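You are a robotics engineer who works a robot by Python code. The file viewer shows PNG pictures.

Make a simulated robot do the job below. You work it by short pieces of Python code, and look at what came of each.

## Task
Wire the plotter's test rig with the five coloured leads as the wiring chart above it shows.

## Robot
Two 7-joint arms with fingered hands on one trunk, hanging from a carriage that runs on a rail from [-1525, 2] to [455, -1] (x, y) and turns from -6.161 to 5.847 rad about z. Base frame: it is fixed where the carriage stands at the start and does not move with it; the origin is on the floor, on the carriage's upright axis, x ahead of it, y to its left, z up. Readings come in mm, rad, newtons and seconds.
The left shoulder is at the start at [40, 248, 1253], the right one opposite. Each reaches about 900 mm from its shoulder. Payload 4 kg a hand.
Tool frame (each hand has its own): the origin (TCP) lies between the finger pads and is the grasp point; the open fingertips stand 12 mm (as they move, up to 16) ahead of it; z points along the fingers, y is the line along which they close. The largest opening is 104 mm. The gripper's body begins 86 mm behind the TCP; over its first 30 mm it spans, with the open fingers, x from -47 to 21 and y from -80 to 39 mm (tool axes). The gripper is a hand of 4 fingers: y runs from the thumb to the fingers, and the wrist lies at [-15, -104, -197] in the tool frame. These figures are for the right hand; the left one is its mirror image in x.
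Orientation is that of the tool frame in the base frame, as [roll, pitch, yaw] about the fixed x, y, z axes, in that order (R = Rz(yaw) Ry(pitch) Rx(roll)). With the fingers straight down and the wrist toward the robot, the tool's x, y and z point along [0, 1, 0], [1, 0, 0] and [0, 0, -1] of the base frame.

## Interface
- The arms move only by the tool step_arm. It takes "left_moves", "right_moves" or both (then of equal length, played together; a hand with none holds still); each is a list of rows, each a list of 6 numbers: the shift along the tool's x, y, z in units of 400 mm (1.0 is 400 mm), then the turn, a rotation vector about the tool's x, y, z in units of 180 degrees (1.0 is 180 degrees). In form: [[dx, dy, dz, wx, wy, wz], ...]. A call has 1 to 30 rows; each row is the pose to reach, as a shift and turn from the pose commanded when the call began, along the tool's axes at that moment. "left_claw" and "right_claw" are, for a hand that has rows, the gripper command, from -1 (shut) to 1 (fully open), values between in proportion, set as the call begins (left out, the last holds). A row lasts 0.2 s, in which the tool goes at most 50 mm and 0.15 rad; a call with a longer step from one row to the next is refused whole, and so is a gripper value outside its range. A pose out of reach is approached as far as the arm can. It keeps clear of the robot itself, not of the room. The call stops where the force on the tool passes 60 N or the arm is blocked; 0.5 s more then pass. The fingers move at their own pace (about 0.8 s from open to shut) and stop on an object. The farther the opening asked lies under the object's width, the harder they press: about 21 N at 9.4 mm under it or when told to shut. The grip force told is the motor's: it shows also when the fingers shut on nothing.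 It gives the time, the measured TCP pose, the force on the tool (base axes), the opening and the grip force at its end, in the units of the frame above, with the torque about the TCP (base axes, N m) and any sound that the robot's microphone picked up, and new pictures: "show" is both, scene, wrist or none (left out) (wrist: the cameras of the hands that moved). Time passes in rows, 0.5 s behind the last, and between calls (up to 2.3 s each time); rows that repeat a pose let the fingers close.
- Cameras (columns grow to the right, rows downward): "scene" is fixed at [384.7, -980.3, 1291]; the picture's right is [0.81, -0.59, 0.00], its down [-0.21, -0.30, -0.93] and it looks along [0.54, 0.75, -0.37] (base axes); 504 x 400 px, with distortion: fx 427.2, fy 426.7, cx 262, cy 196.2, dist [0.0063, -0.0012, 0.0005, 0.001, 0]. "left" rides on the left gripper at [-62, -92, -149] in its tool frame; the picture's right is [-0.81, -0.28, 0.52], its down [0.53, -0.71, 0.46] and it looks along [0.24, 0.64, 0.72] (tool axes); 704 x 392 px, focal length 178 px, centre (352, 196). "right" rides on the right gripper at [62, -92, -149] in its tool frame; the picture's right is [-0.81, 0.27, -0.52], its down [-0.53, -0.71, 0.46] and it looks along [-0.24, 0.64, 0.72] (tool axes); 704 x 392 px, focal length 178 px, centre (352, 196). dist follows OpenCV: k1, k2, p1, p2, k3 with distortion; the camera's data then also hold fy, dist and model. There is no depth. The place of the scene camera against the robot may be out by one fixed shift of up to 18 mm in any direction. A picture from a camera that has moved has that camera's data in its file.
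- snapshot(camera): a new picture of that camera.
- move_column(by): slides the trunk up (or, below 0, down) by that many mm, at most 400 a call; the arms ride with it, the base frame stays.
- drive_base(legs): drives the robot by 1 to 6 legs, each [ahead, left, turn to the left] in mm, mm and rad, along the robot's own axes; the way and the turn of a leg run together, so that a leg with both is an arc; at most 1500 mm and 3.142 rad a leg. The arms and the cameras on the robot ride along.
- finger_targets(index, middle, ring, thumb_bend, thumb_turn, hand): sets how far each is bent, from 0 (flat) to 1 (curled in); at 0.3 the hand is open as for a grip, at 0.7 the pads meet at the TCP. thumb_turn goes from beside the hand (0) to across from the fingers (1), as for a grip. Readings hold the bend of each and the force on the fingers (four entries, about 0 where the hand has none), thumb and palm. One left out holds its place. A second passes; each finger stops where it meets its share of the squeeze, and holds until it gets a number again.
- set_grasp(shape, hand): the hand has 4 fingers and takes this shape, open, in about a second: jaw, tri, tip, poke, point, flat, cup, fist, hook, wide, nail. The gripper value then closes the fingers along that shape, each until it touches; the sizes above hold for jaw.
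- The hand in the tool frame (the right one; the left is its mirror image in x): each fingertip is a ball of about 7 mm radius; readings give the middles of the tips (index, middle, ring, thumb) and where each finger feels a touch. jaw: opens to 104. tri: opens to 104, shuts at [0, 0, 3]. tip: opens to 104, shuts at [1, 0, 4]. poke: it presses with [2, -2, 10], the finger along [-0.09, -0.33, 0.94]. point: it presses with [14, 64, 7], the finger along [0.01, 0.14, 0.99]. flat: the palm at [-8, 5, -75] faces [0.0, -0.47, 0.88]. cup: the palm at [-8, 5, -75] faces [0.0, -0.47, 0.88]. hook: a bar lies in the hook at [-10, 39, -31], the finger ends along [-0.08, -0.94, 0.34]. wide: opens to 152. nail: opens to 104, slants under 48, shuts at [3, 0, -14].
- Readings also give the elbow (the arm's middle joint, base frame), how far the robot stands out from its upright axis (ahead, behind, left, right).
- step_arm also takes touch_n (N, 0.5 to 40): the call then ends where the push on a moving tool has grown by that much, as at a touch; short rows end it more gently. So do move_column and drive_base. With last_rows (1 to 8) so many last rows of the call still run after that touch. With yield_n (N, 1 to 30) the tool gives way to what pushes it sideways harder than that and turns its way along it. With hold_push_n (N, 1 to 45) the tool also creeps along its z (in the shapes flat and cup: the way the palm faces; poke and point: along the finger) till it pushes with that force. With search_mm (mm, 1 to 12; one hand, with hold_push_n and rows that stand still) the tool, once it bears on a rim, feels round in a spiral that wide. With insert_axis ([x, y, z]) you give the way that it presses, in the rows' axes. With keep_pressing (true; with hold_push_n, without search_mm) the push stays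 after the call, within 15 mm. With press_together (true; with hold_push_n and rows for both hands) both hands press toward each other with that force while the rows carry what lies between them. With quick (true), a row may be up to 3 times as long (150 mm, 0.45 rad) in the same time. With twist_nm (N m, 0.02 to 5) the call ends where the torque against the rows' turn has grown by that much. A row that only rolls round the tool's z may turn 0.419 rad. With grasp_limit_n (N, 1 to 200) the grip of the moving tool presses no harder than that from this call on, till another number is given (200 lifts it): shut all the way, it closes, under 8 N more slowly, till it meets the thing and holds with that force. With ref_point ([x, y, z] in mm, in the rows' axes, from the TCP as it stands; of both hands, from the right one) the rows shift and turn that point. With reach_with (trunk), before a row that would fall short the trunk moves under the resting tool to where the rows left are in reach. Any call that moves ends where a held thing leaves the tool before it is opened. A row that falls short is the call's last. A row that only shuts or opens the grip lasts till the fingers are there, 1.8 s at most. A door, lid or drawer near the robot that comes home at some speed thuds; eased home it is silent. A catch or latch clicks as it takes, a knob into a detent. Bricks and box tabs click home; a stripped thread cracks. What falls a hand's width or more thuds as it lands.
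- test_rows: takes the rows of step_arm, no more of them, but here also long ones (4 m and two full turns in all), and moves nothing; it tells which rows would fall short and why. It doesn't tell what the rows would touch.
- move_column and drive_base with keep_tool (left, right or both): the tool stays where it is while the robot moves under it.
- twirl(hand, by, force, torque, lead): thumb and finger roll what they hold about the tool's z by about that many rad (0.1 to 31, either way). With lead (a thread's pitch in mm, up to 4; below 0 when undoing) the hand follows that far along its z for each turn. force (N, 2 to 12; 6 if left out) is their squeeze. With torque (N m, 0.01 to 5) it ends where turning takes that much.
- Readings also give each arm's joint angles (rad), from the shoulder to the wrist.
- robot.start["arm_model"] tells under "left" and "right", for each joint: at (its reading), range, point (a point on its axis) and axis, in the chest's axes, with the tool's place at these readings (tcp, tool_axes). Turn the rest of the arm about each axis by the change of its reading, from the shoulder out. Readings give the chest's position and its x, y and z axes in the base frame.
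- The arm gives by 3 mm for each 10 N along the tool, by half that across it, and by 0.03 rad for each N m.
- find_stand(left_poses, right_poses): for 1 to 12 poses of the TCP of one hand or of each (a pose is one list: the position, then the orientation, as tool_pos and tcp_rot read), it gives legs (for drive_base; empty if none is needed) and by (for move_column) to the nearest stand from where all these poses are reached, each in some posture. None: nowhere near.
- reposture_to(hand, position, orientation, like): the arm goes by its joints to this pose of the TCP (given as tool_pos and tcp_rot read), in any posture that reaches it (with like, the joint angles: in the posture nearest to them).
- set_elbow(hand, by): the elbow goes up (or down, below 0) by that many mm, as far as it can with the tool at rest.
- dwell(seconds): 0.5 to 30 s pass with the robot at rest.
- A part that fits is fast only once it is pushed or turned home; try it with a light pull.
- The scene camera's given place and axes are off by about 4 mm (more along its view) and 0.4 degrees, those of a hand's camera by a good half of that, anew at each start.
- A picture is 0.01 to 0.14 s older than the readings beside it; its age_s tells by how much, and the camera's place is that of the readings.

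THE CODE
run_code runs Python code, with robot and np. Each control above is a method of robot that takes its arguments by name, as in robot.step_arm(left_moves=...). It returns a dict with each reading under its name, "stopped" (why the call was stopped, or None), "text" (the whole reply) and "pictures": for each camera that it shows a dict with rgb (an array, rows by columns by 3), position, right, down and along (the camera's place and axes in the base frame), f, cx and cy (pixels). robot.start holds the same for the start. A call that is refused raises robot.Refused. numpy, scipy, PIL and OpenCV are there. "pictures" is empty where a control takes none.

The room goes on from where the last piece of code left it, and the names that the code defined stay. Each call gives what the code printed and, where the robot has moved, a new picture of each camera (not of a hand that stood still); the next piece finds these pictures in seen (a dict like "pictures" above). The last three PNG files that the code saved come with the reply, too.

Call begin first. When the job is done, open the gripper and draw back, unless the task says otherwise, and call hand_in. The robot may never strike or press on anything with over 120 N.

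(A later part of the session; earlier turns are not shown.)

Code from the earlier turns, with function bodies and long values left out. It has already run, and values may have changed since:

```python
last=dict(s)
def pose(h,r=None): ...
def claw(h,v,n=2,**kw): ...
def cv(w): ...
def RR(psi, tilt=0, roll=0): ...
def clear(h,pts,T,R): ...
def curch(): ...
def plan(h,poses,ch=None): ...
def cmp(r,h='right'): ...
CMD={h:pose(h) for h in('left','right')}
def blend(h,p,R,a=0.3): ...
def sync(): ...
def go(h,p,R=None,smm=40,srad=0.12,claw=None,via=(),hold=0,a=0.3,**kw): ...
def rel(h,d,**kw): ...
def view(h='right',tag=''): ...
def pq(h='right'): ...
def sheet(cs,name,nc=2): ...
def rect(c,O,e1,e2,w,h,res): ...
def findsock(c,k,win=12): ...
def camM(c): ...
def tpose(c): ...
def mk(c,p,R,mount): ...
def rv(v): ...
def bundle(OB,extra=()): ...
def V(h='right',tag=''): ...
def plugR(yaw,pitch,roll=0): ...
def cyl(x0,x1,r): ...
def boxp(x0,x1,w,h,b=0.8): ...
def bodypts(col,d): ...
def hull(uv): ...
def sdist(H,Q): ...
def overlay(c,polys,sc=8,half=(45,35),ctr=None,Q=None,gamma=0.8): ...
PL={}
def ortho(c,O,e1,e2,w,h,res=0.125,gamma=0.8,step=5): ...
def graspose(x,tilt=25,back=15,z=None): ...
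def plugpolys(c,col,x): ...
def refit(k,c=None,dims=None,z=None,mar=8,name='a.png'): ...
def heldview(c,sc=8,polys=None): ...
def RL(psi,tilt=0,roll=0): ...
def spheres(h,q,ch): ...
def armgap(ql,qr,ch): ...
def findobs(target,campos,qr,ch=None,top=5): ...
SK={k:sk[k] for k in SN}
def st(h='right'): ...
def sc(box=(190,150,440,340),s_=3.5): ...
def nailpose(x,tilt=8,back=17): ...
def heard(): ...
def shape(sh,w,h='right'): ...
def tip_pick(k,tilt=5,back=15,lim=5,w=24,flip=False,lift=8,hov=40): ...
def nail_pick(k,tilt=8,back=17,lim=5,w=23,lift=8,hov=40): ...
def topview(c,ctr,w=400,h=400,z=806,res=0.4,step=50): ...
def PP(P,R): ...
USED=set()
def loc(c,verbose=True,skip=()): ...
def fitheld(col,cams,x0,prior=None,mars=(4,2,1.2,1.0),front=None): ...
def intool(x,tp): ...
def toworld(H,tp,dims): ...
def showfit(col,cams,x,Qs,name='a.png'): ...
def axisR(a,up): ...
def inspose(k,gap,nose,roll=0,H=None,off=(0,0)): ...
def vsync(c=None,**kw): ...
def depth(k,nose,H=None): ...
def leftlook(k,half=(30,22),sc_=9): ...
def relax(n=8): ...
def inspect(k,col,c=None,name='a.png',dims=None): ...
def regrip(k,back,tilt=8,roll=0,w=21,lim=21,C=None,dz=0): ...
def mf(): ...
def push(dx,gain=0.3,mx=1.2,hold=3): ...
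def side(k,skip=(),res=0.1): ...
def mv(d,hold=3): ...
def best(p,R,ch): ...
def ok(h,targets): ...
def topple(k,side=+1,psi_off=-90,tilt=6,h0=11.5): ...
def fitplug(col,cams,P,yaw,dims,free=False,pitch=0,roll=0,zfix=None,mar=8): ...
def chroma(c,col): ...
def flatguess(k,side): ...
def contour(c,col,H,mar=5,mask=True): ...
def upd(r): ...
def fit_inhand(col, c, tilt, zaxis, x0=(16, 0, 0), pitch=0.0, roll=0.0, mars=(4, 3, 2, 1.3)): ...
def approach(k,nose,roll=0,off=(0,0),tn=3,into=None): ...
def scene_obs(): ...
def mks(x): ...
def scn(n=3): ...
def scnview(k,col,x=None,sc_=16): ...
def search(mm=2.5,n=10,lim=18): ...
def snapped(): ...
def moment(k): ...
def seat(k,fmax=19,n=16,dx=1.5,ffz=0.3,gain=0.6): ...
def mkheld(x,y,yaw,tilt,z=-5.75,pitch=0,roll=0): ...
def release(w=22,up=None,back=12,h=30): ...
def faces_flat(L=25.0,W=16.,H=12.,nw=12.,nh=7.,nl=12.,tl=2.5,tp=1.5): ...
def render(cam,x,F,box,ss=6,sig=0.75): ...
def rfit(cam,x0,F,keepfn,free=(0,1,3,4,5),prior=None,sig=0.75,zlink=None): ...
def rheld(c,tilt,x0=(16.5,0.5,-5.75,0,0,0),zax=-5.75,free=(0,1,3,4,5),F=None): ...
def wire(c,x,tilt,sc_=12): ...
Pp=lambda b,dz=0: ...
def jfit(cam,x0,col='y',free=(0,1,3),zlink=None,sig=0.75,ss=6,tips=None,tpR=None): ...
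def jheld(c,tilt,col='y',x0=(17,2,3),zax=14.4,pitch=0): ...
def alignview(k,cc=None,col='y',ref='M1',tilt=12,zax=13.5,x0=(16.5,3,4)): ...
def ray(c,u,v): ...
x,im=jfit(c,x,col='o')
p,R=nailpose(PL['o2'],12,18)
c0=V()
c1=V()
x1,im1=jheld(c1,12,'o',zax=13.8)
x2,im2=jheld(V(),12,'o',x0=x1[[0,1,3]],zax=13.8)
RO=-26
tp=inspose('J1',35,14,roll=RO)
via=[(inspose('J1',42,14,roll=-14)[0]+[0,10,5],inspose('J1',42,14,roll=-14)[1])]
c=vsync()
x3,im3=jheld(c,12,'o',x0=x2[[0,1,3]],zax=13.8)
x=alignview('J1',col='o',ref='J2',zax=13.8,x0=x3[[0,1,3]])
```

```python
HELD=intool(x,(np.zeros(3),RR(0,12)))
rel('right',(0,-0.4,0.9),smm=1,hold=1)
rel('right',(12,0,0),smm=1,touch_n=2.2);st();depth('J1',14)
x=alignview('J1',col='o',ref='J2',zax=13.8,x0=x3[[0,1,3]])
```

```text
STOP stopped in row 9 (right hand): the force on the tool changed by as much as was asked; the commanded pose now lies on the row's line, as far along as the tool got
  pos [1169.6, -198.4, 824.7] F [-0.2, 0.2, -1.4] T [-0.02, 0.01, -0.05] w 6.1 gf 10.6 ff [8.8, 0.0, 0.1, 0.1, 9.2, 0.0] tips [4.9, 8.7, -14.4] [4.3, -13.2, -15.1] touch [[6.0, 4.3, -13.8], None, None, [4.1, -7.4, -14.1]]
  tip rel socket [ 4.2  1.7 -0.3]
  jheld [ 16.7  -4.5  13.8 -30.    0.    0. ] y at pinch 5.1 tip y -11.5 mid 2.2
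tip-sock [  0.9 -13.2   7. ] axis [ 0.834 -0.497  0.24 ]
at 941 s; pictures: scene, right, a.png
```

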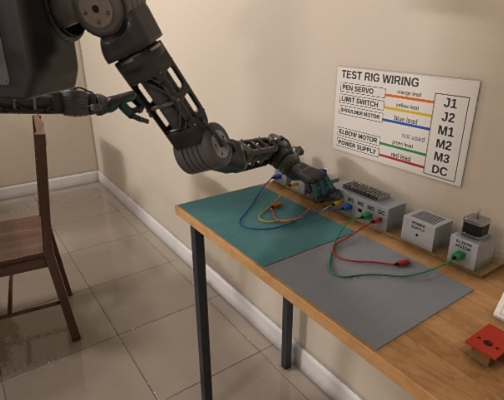

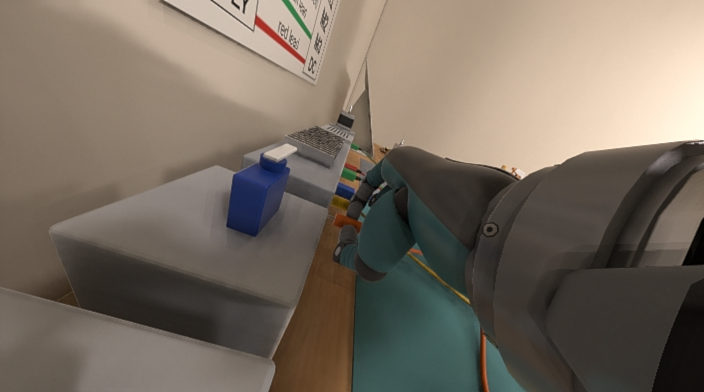

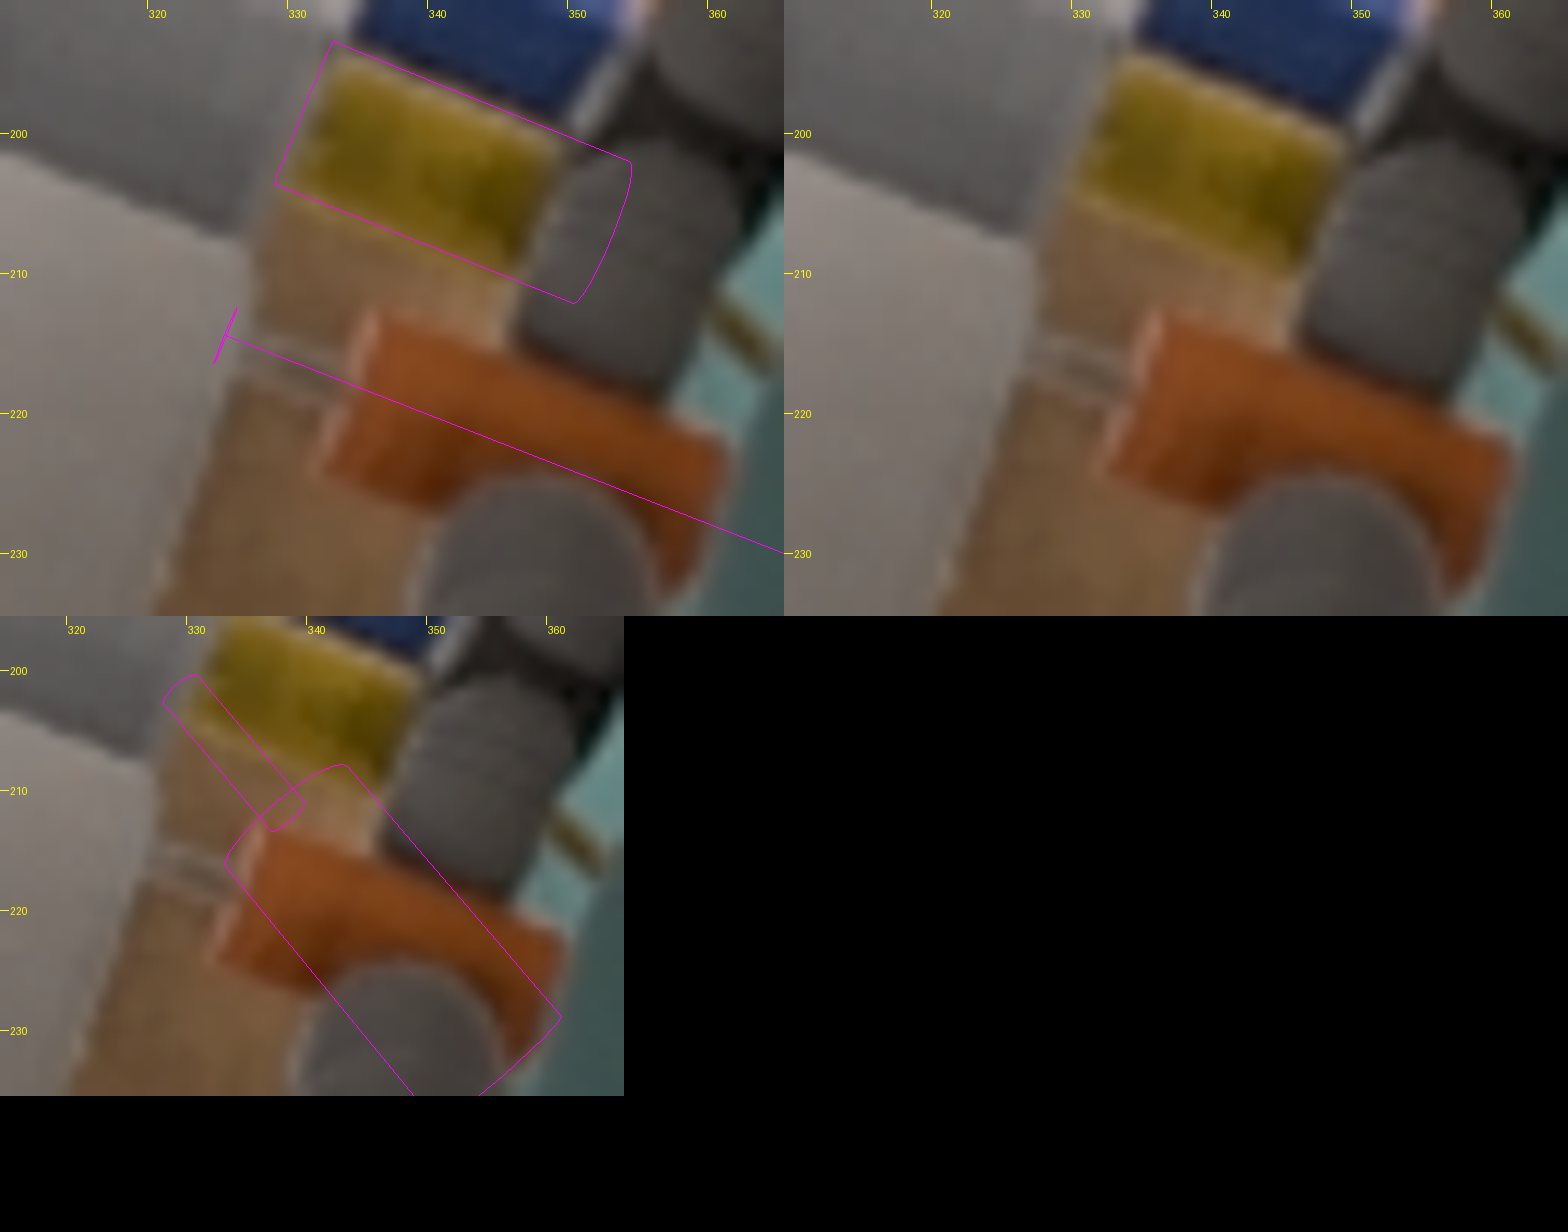

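```python
upd(robot.step_arm(right_moves=[[0]*6]*3))
s_=seat('J1',fmax=14,n=13);print(s_);depth('J1',14);st()
heldview(V()).save('a.png')
```

```text
M [-10.  -5.]  d [ 1.5  0.  -0.1] F [-1.48  0.95 -0.11] T [-0.02, -0.03, 0.01] pinch [1171.6 -190.4  838.1] gf 21.1 
 M [-17. -31.]  d [ 1.5  0.3 -0.2] F [-3.74  0.93  0.17] T [0.0, -0.08, 0.05] pinch [1172.  -190.8  834.1] gf 21.0 
 M [-20.  -7.]  d [1.5 0.1 0.1] F [-4.46  0.36 -0.04] T [0.0, -0.04, 0.03] pinch [1172.3 -190.8  834.5] gf 20.9 
 M [ 23. -15.]  d [1.5 0.1 0.5] F [-4.19  0.25  0.19] T [0.0, -0.04, 0.02] pinch [1174.2 -190.4  837.3] gf 20.9 
 M [ 13. -18.]  d [1.5 0.2 0.4] F [-5.3   0.19  0.17] T [-0.02, -0.06, 0.01] pinch [1174.6 -190.3  837.3] gf 21.6 
 M [  6. -34.]  d [1.5 0.3 0.4] F [-7.01  0.11  0.19] T [-0.01, -0.1, 0.08] pinch [1176.5 -191.   838.1] gf 21.2 
 M [-20.  21.]  d [ 1.5 -0.2  0.1] F [-8.27  0.74  0.58] T [-0.01, -0.09, 0.08] pinch [1176.3 -190.9  837.7] gf 20.5 
 M [17. -4.]  d [1.5 0.  0.5] F [-9.52  0.38  0.17] T [-0.02, -0.13, 0.09] pinch [1177.8 -190.7  837.7] gf 20.9 
 M [-20.   7.]  d [ 1.5 -0.1  0.1] F [-11.54   0.43   0.84] T [0.02, -0.11, 0.09] pinch [1179.2 -191.4  836.7] gf 21.1 
 M [ 49. -18.]  d [1.5 0.2 0.9] F [-11.95  -0.24   0.97] T [0.0, -0.19, 0.06] pinch [1179.5 -191.4  836.6] gf 20.8 
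 M [-23. -36.]  d [1.5 0.4 0. ] F [-9.35 -0.13  0.07] T [-0.01, -0.14, 0.08] pinch [1181.3 -191.1  839. ] gf 20.7 
  !! heard: snap
True
  tip rel socket [15.9  0.3  1.4]
  pos [1181.3, -199.8, 826.4] F [-9.4, 0.1, -0.1] T [-0.01, -0.14, 0.08] w 4.9 gf 20.7 ff [19.9, 0.0, 0.0, 0.1, 19.4, 0.0] tips [4.0, 7.3, -14.3] [1.9, -12.0, -15.4] touch [[3.8, 4.8, -13.2], None, None, [3.6, -6.8, -14.1]]
  !! heard: snap
at 954 s; pictures: scene, right, a.png
```

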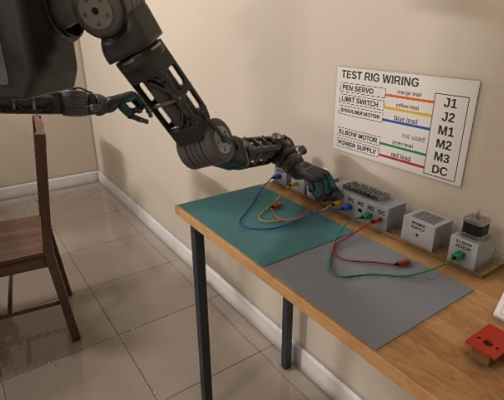

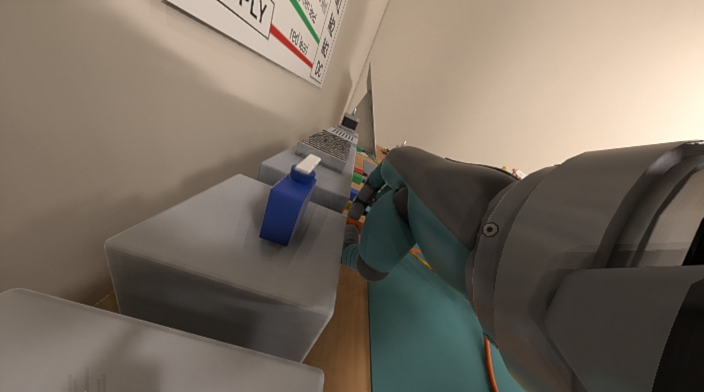

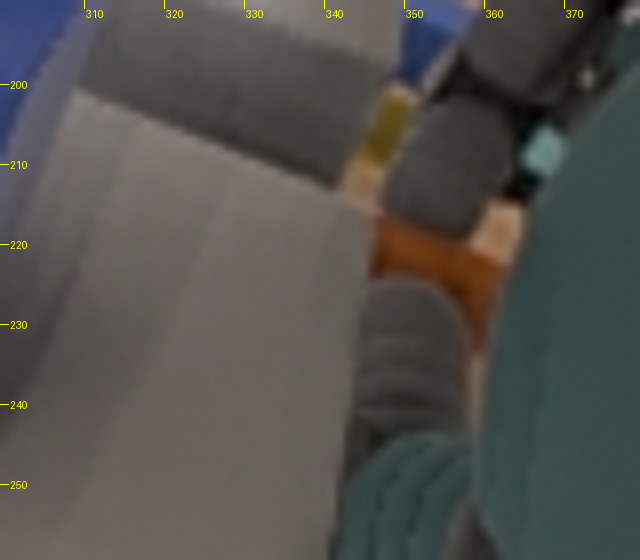

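```python
mv((1.5,0,0.3));release(w=20,up=(0,0.44,0.9),back=14,h=26)
go('right',(1125,SK['J1'][1]-14,880),RR(0,8),via=[(CMD['right'][0]+[-30,0,15],RR(0,12,-18))],smm=12,srad=0.08,hold=1);USED.add('J1')
inspect('J1','o')
tp=(np.array([1075,-205,900.]),RR(10,8))
go('right',*tp,smm=20,hold=1);c=vsync()
topview(c,(1080,-130),w=280,h=240,res=0.3).save('b.png');sc((220,160,380,260),6).save('c.png')
```

```text
d [1.5 0.  0.3] F [-10.42  -0.33  -0.09] T [0.0, -0.12, 0.03] pinch [1181.4 -191.   838.8] gf 21.0 
  d [-4.  -0.1 -1.2] F [-6.01  0.47 -0.11] T [0.01, -0.07, 0.03] pinch [1181.3 -191.4  838.2] gf 21.0 
  d [-3.   0.2 -0.9] F [-1.39  0.01 -0.78] T [0.0, -0.01, 0.02] pinch [1180.4 -191.1  837.5] gf 20.9 
  pos [1180.1, -199.3, 825.6] F [0.1, 0.1, 1.0] T [-0.01, -0.02, -0.02] w 20.9 gf 0.1 ff [0.0, 0.1, 0.1, 0.0, 0.0, 0.0] tips [2.4, 18.4, -14.3] [3.0, -18.6, -15.1] touch [[2.2, 3.8, -13.1], None, None, [3.4, -7.5, -13.2]]
loc right [] [0. 0. 0. 0. 0. 0.] res None
loc right ['PS'] [ 0.67  0.1   0.23  0.12 -0.27 -0.14] res 0.012
  vis-cmd [-0.1  -0.35  0.47] [ 1.6  1.3 -3.1]
at 964 s; pictures: scene, right, a.png, b.png, c.png
```

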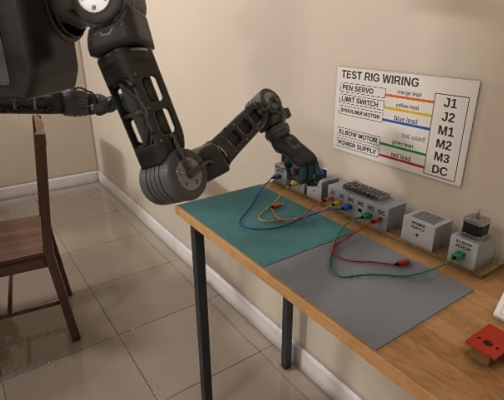

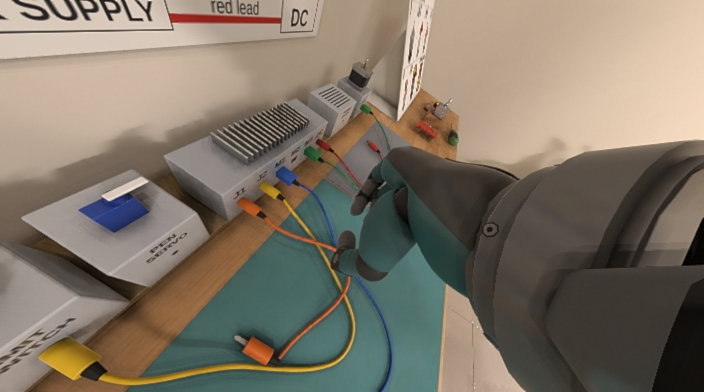

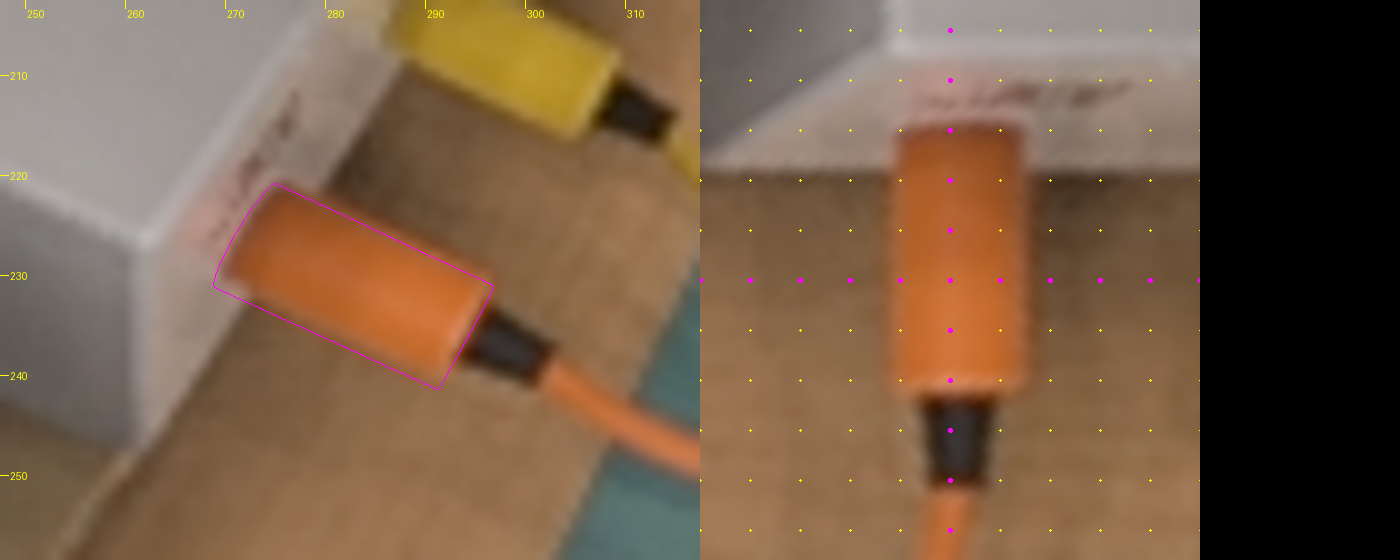

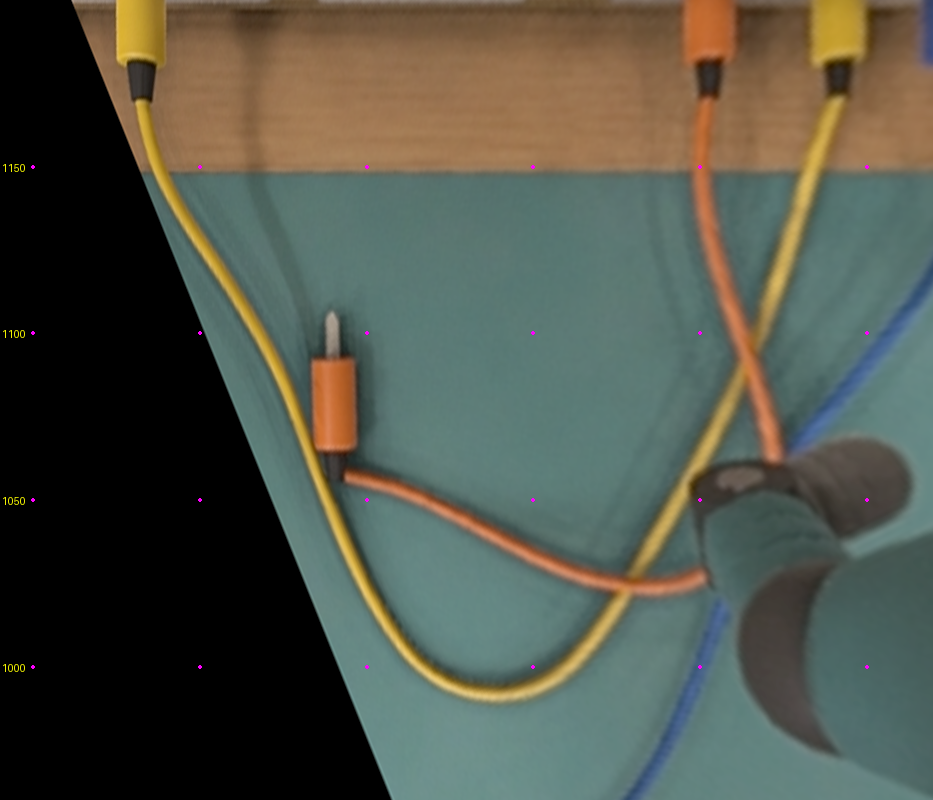

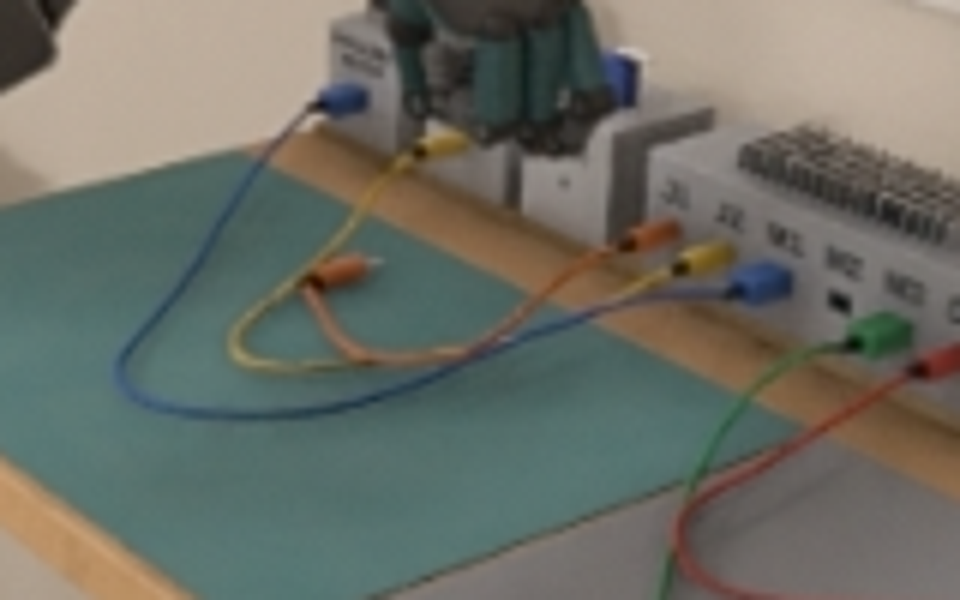

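```python
PL['o1'][:4]=[1092,-90,808.7,1];refit('o1',c,z=808.7,name=None,mar=4)
shape('tip',17)
p,R=graspose(PL['o1'],5,12)
assert ok('right',[(p+[32,0,40],R),(p+[32,0,0],R),(p,R)])
go('right',p+[32,0,12],R,via=[(p+[32,0,50],R)],smm=15,hold=1);pq()
go('right',p+[32,0,1.5],R,smm=3,touch_n=2);st()
go('right',p+[0,0,1.0],R,smm=3,touch_n=2.5,a=0);st()
c0=V();overlay(c0,[],ctr=(345,235),sc=7,half=(60,50)).save('a.png');sc((220,160,380,260),6).save('c.png')
```

```text
o1 [1092.1  -90.2  808.7    1.6    0.     0.    26.3   12.6   12.6] 0.94 moved [ 0.1 -0.2  0.   0.6]
right [1112.   -90.5  824.8] q [0.143, 0.225, 0.284, 1.473, -0.466, -1.866, 1.93] elb [766.1, -147.7, 1015.0] clr 47 kn F [0.1, 0.3, -0.5] w 15.2
  pos [1113.7, -90.7, 816.9] F [0.6, 0.2, 0.0] T [-0.04, 0.07, -0.01] w 15.2 gf 0.1 ff [0.1, 0.1, 0.0, 0.0, 0.1, 0.0] tips [0.2, 15.4, 4.3] [1.1, -16.2, 2.9] touch [[2.2, 3.8, -13.1], None, None, [3.4, -7.5, -13.2]]
  pos [1080.3, -89.5, 815.2] F [-0.7, -0.1, 0.3] T [0.03, -0.01, 0.02] w 15.2 gf 0.1 ff [0.0, 0.0, 0.0, 0.1, 0.0, 0.0] tips [0.2, 15.4, 4.3] [1.1, -16.2, 2.9] touch [[2.2, 3.8, -13.1], None, None, [3.4, -7.5, -13.2]]
at 974 s; pictures: scene, right, a.png, c.png
```

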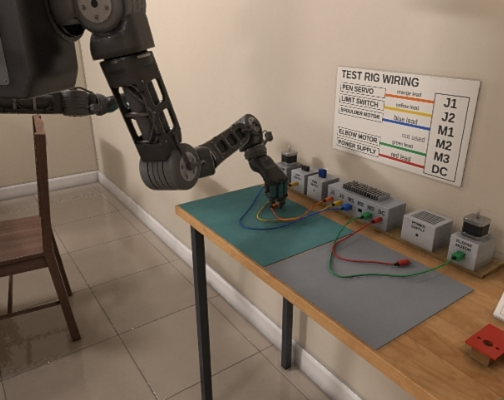

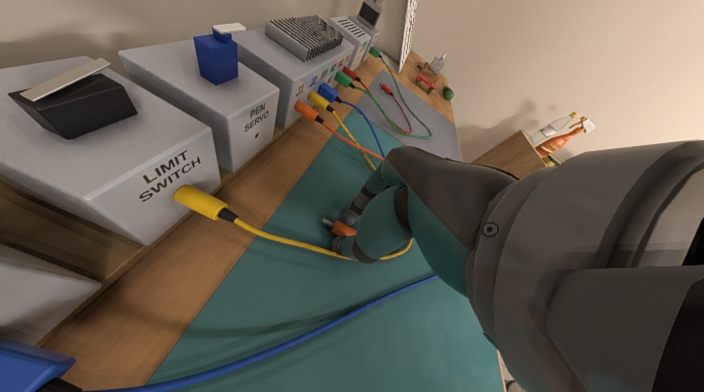

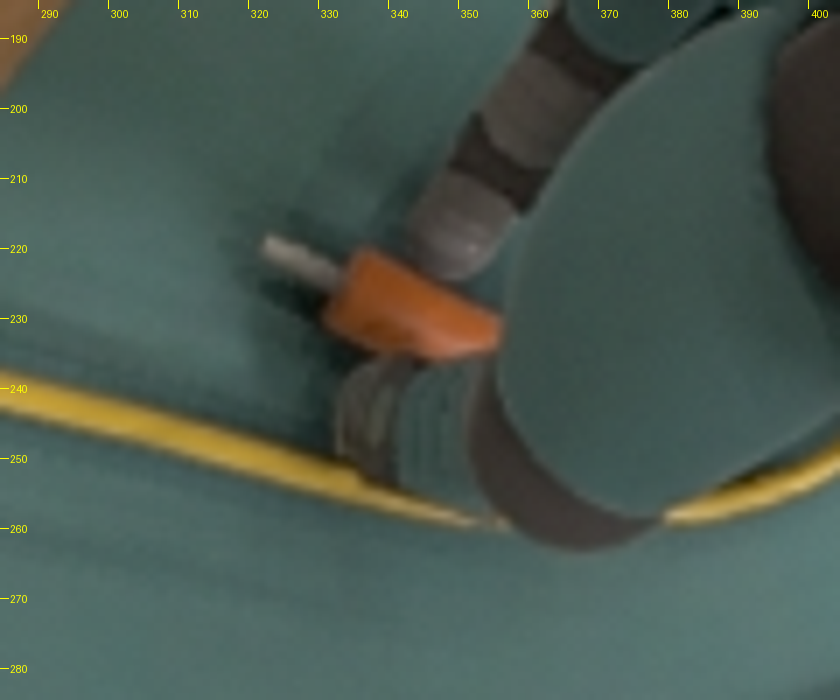

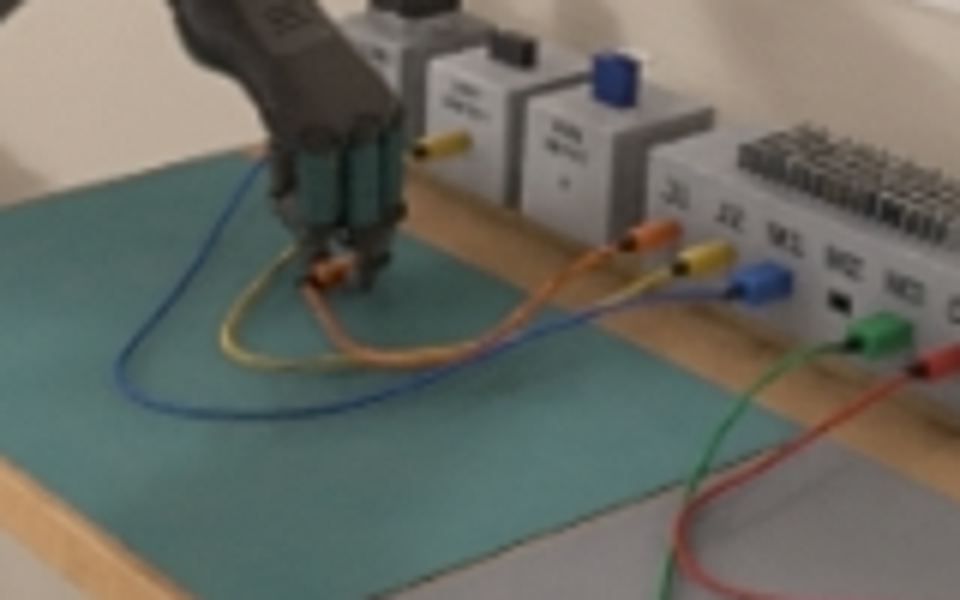

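```python
upd(robot.step_arm(right_moves=[[0]*6]*5,right_claw=-1,grasp_limit_n=4,hold_push_n=3));st();sync()
rel('right',(0,0,3),smm=2)
xn=PL['o1'].copy();xn[:2]=[1137,-127];xn[3]=12
p,R=graspose(xn,5,12);z0=CMD['right'][0][2]
go('right',np.r_[p[:2],z0],R,smm=6,a=0,hold=1);st()
rel('right',(0,0,-2.5),smm=2);claw('right',cv(22),3);rel('right',(0,0,50),smm=12,hold=1)
shape('nail',22)
PL['o1']=xn;c=V();topview(c,(1100,-130),w=240,h=200,res=0.3).save('b.png');sc((220,160,380,260),6).save('c.png')
```

```text
pos [1080.5, -89.0, 815.1] F [-0.8, -0.2, 3.8] T [-0.01, -0.03, -0.02] w 1.9 gf 3.4 ff [5.6, 0.0, 0.0, 0.0, 5.5, 0.0] tips [0.4, 10.0, 5.4] [0.0, -11.5, 4.2] touch [[0.3, 6.2, 6.0], None, None, [0.1, -5.9, 5.9]]
  pos [1125.3, -129.2, 816.9] F [0.6, 0.5, -0.2] T [0.0, 0.01, 0.0] w 1.4 gf 4.2 ff [4.6, 0.0, 0.1, 0.1, 4.7, 0.0] tips [0.4, 10.0, 5.4] [0.0, -11.5, 4.2] touch [[-0.1, 4.8, 6.2], None, None, [-0.4, -6.2, 5.2]]
at 987 s; pictures: scene, right, b.png, c.png
```

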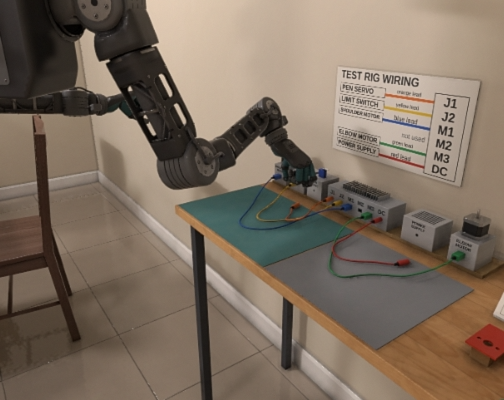

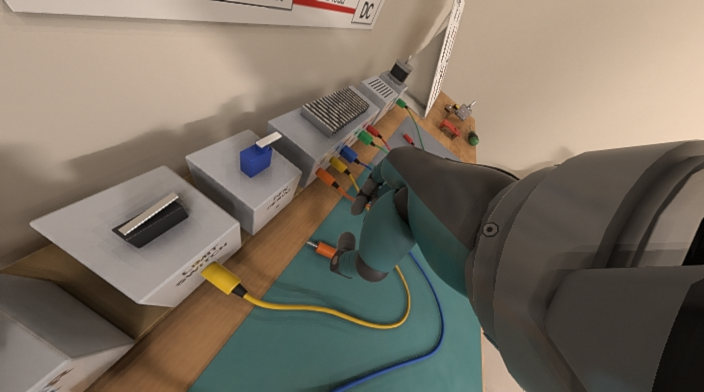

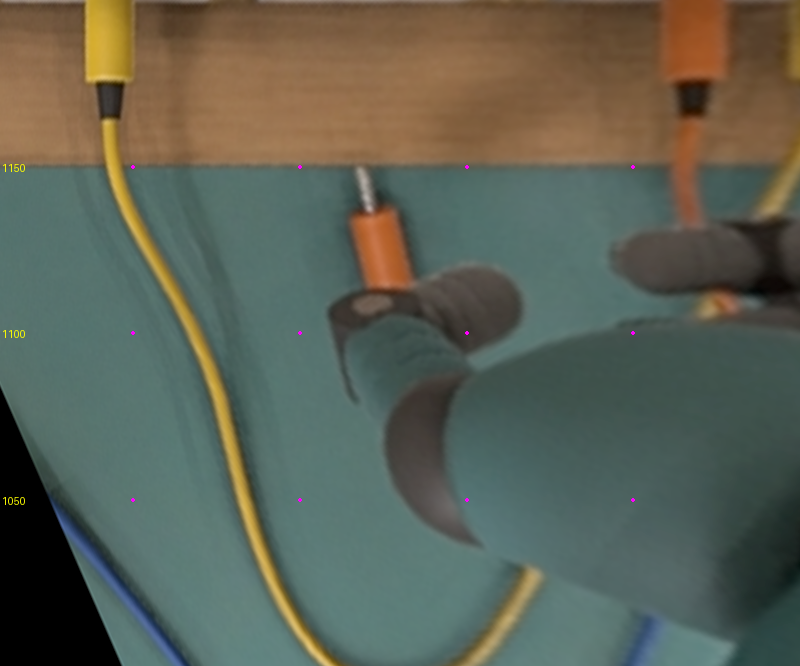

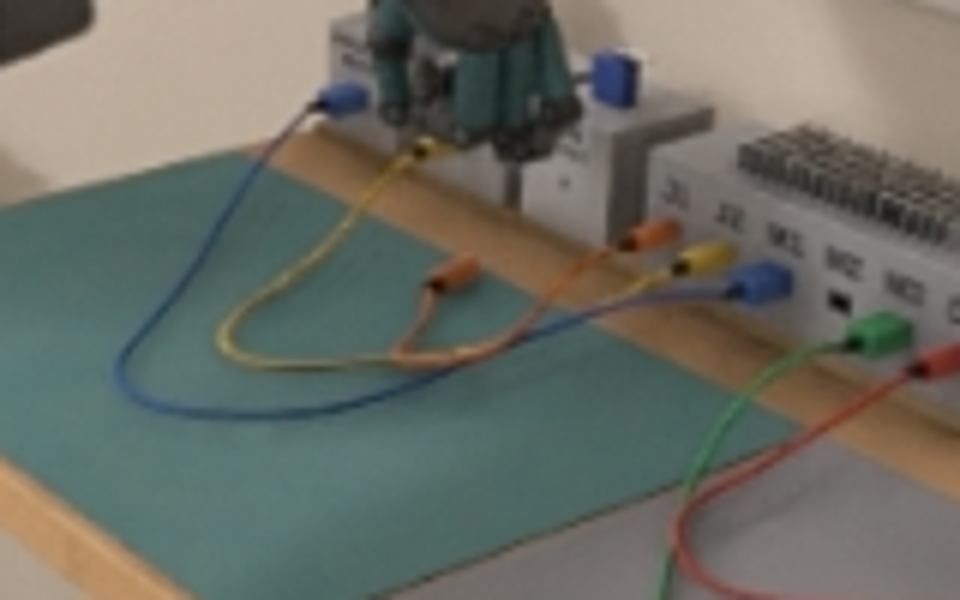

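```python
PL['o1'][:4]=[1137,-121,808.7,12]
p,R=nailpose(PL['o1'],11,18)
go('right',p+[0,0,24],R,smm=10,hold=1);pq()
c=vsync();x,im=jfit(c,PL['o1'],col='o');x,im=jfit(c,x,col='o');print(x.round(1));PL['o1']=x
p,R=nailpose(PL['o1'],11,18)
go('right',p+[0,0,8],R,smm=3,touch_n=2,a=0);st()
go('right',p+[0,0,-6],R,smm=1.5,touch_n=2);st();c0=V()
sheet([im,overlay(c0,[],ctr=(345,215),sc=6,half=(60,50))],'a.png')
assert last['right_tool_pos'][2]<797 if 'right_tool_pos' in last else pose('right')[0][2]<797
upd(robot.step_arm(right_moves=[[0]*6]*5,right_claw=-1,grasp_limit_n=5,hold_push_n=3));st();sync()
c1=V();x1,im1=jheld(c1,11,'o',zax=14);print('z axis',808.65-c1['tp'][0][2])
upd(robot.step_arm(right_moves=[[0]*6]*3,right_claw=-1,grasp_limit_n=11));st()
rel('right',(0,0,18),smm=3.5);st()
HELD=intool(x1,(np.zeros(3),RR(0,11)));RO=0
tp=inspose('PS',35,14,roll=RO)
assert ok('right',[tp,inspose('PS',-14,14,roll=RO)])
go('right',*tp,smm=4,srad=0.04,hold=2);st();pq()
c=vsync();x3,im3=jheld(c,11,'o',x0=x1[[0,1,3]],zax=14)
sheet([im1,im3],'b.png')
```

```text
right [1119.1 -124.   818.7] q [-0.037, 0.26, 0.312, 1.62, -0.41, -1.67, 1.868] elb [733.6, -197.6, 1006.5] clr 40 kn F [0.4, -0.4, 0.3] w 22.2
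loc right ['PS'] [ 0.01 -0.3   0.18  0.03 -0.06 -0.1 ] res 0.012
  vis-cmd [-0.96 -0.43 -0.87] [ 2.3 -0.8 -1.4]
[1136.  -120.3  808.7   15.1    0.     0.    26.3   12.6   12.6]
  pos [1119.6, -124.6, 807.1] F [0.2, 0.2, -0.3] T [0.02, -0.02, 0.02] w 22.2 gf 0.1 ff [0.1, 0.1, 0.1, 0.0, 0.0, 0.0] tips [2.9, 18.5, -13.6] [2.6, -18.7, -14.6] touch [[-0.4, 5.0, 5.7], None, None, [0.4, -5.8, 6.0]]
STOP stopped in row 10 (right hand): the force on the tool changed by as much as was asked; the commanded pose now lies on the row's line, as far along as the tool got
  pos [1121.1, -125.4, 795.0] F [0.2, 0.2, -0.2] T [0.06, 0.01, 0.02] w 22.3 gf 0.1 ff [0.0, 0.0, 0.0, 0.0, 0.6, 0.0] tips [2.9, 18.5, -13.6] [2.6, -18.7, -14.6] touch [None, None, None, [-1.4, -21.4, -8.0]]
  pos [1121.5, -125.7, 794.7] F [-0.4, -1.4, 4.0] T [-0.01, 0.03, -0.02] w 7.9 gf 5.1 ff [6.4, 0.0, 0.1, 0.0, 5.7, 0.0] tips [4.0, 10.4, -13.6] [3.5, -12.4, -16.2] touch [[3.0, 6.7, -12.0], None, None, [1.1, -7.8, -12.9]]
  jheld [16.9  1.6 14.  -0.   0.   0. ] y at pinch 1.6 tip y 1.6 mid 1.0
z axis 13.810484780951583
  pos [1120.3, -126.2, 794.8] F [-0.4, 0.3, 2.6] T [-0.02, 0.0, 0.03] w 7.2 gf 10.6 ff [10.6, 0.1, 0.1, 0.1, 9.2, 0.1] tips [3.6, 8.8, -15.0] [3.0, -11.8, -16.7] touch [[3.0, 5.8, -13.0], None, None, [3.2, -7.2, -14.9]]
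  pos [1119.4, -123.6, 810.3] F [0.6, 0.3, -0.2] T [0.01, -0.04, 0.0] w 6.7 gf 11.4 ff [8.8, 0.0, 0.0, 0.0, 8.8, 0.0] tips [3.6, 8.8, -15.0] [3.0, -11.8, -16.7] touch [[4.4, 4.7, -13.6], None, None, [3.4, -6.8, -13.8]]
  pos [1129.9, -118.2, 821.9] F [0.0, 0.2, -0.7] T [0.01, 0.0, -0.02] w 6.7 gf 11.5 ff [8.8, 0.0, 0.0, 0.0, 8.7, 0.0] tips [3.6, 8.8, -15.0] [3.0, -11.8, -16.7] touch [[3.5, 5.4, -13.6], None, None, [2.8, -6.7, -13.3]]
right [1129.9 -118.2  821.9] q [0.099, 0.241, 0.321, 1.484, -0.476, -1.77, 1.995] elb [755.4, -162.9, 1012.9] clr 41 kn F [0.0, 0.2, -0.7] w 6.7
loc right [] [0. 0. 0. 0. 0. 0.] res None
  vis-cmd [-1.52  0.05 -0.35] [-1.   0.6 -1.2]
  jheld [17.1  1.9 14.   0.9  0.   0. ] y at pinch 1.6 tip y 2.1 mid 1.5
at 999 s; pictures: scene, right, a.png, b.png
```

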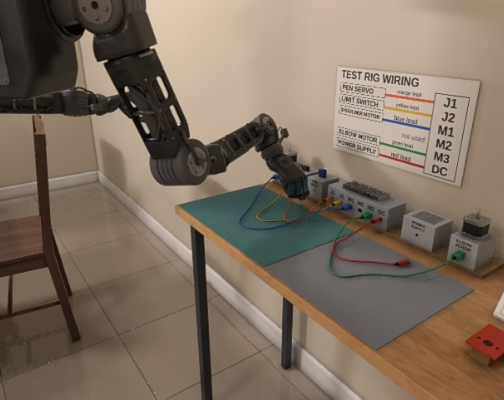

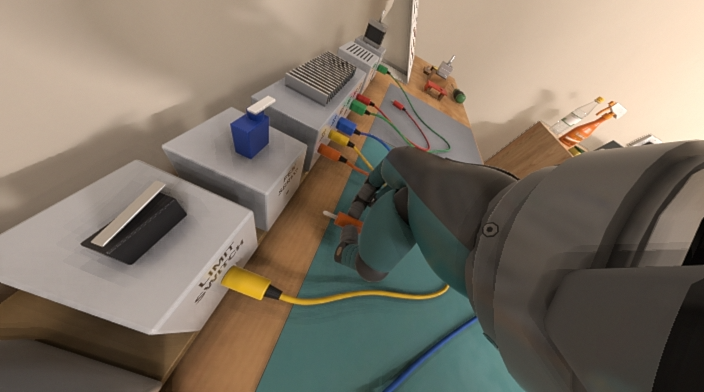

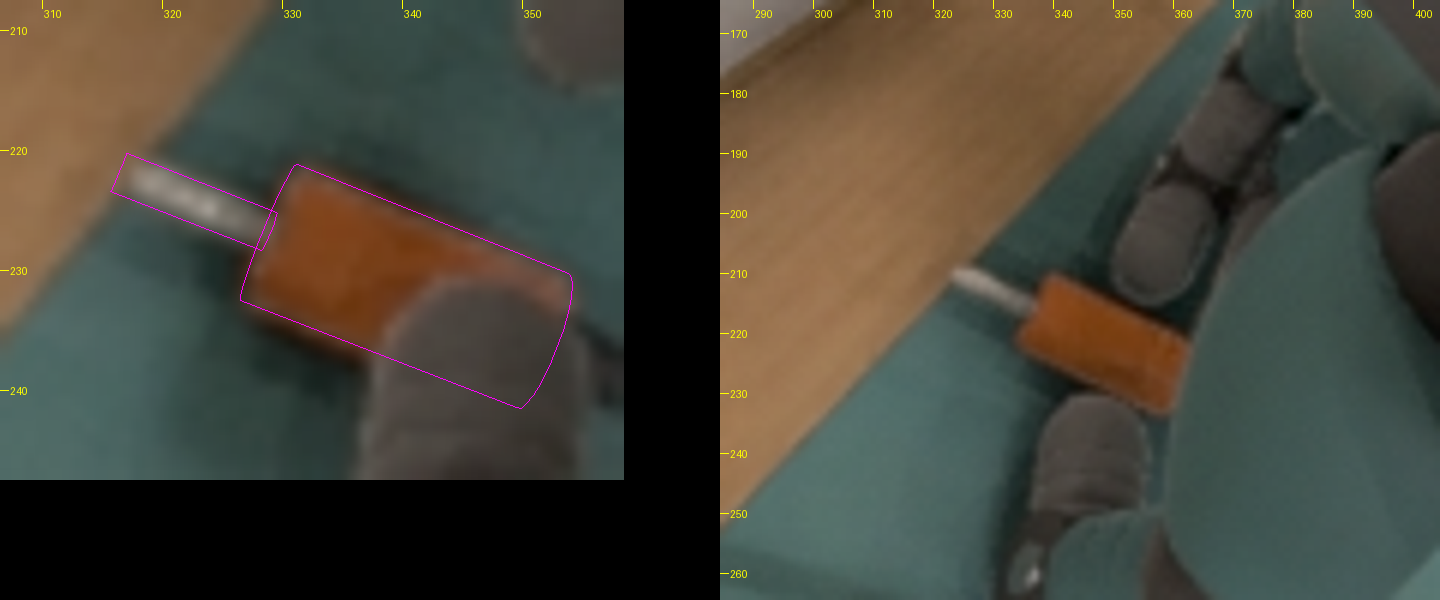

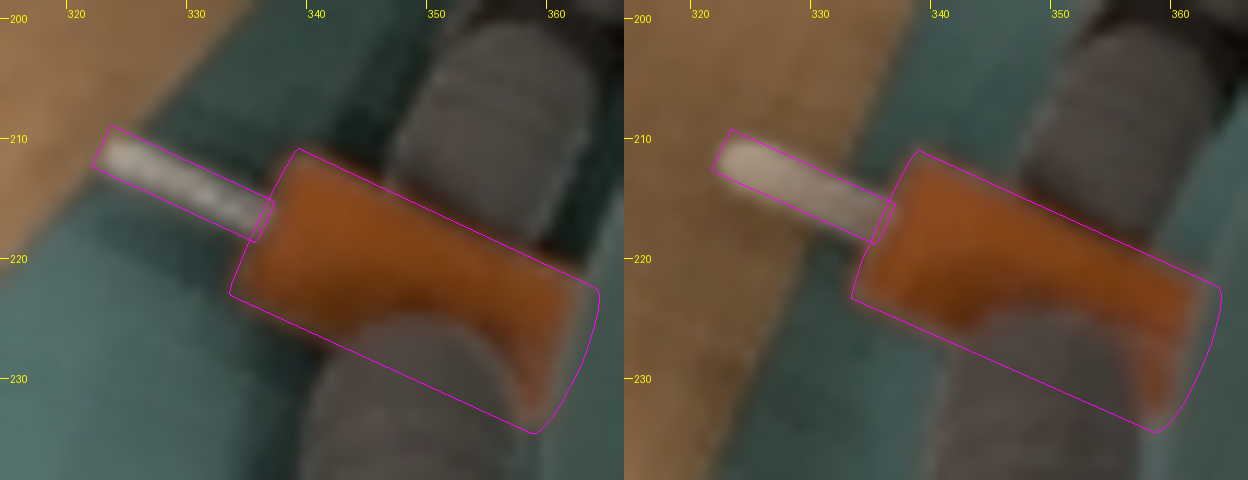

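```python
HELD=intool(x3,(np.zeros(3),RR(0,11)))
approach('PS',14,roll=0,off=(-0.4,0.2),tn=2.2)
```

```text
tip rel socket [-2.6  0.4 -0.7]
STOP stopped in row 10 (right hand): the force on the tool changed by as much as was asked; the commanded pose now lies on the row's line, as far along as the tool got
  pos [1171.1, -116.7, 822.9] F [-0.8, -0.3, 0.0] T [0.0, -0.02, -0.01] w 6.7 gf 10.9 ff [9.4, 0.0, 0.0, 0.0, 8.7, 0.0] tips [3.6, 8.8, -15.0] [3.0, -11.8, -16.7] touch [[3.1, 5.5, -13.4], None, None, [3.0, -6.4, -13.7]]
  tip rel socket [5.2 1.9 0.7]
at 1003 s; pictures: scene, right, a.png
```

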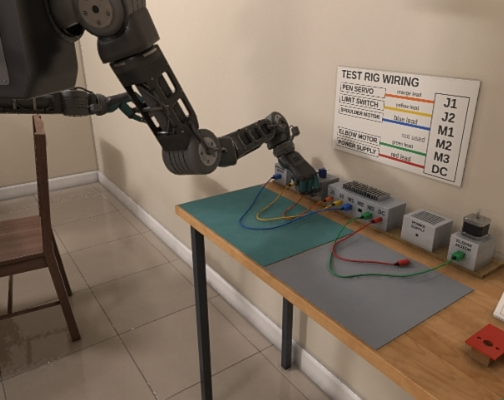

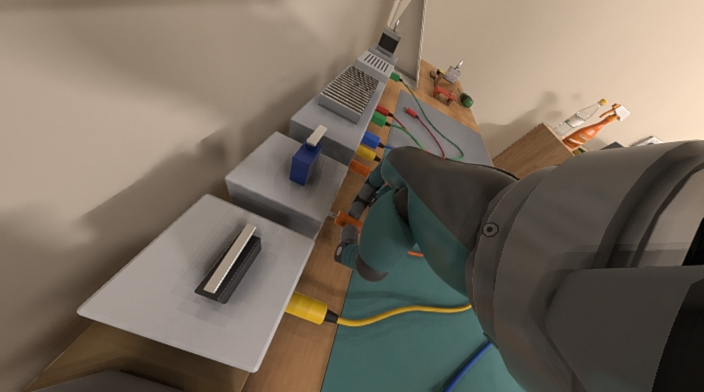

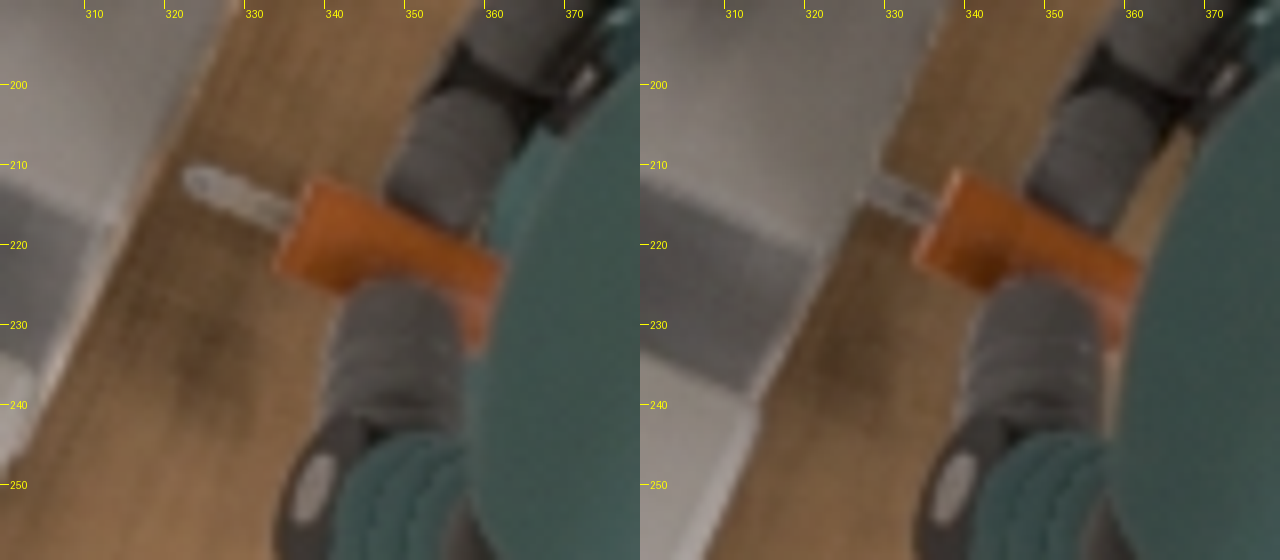

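```python
upd(robot.step_arm(right_moves=[[0]*6]*3))
s_=seat('PS',fmax=14,n=13);print(s_);depth('PS',14);st()
heldview(V()).save('a.png')
```

```text
M [-14. -13.]  d [ 1.5  0.1 -0.1] F [-3.8  -0.15  0.42] T [0.01, -0.09, -0.04] pinch [1171.8 -116.2  836.2] gf 21.3 
 M [-18. -40.]  d [1.5 0.4 0.1] F [-4.72 -0.92  1.06] T [0.03, -0.09, -0.01] pinch [1171.4 -116.8  834.5] gf 21.0 
 M [24. 12.]  d [ 1.5 -0.1  0.5] F [-3.16 -0.2  -0.2 ] T [-0.02, -0.07, -0.03] pinch [1174.2 -116.   837.3] gf 21.3 
 M [-29. -29.]  d [1.5 0.3 0. ] F [-5.39 -0.76  1.59] T [0.05, -0.07, 0.02] pinch [1175.4 -116.8  836. ] gf 20.8 
 M [59. 33.]  d [ 1.5 -0.3  0.9] F [-5.01 -0.67  0.67] T [0.01, -0.09, -0.01] pinch [1176.3 -115.8  837.4] gf 21.2 
 M [1. 6.]  d [ 1.5 -0.1  0.3] F [-7.38 -0.68  1.42] T [-0.01, -0.11, -0.05] pinch [1176.7 -115.6  837.1] gf 20.9 
 M [ 37. -34.]  d [1.5 0.4 0.7] F [-8.32 -1.62  0.43] T [0.01, -0.13, -0.02] pinch [1178.3 -117.   838.9] gf 21.0 
 M [-10.   6.]  d [ 1.5 -0.1  0.2] F [-10.05  -0.81   0.89] T [0.02, -0.13, -0.03] pinch [1178.7 -116.8  838.8] gf 20.9 
 M [ 24. -25.]  d [1.5 0.3 0.6] F [-10.97  -0.83   0.59] T [0.01, -0.15, -0.02] pinch [1178.6 -116.6  837. ] gf 20.9 
 M [ 29. -13.]  d [1.5 0.2 0.6] F [-8.63 -1.04 -0.1 ] T [-0.01, -0.18, -0.03] pinch [1180.5 -116.   838.5] gf 20.5 
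  !! heard: snap
True
  tip rel socket [14.5  1.4  0.3]
  pos [1180.4, -117.2, 822.6] F [-8.8, -1.7, 0.0] T [-0.01, -0.18, -0.03] w 6.4 gf 20.5 ff [18.3, 0.0, 0.1, 0.0, 16.8, 0.0] tips [3.6, 8.8, -15.0] [2.6, -11.0, -16.2] touch [[4.1, 5.4, -14.7], None, None, [3.0, -7.3, -15.3]]
  !! heard: snap
at 1016 s; pictures: scene, right, a.png
```

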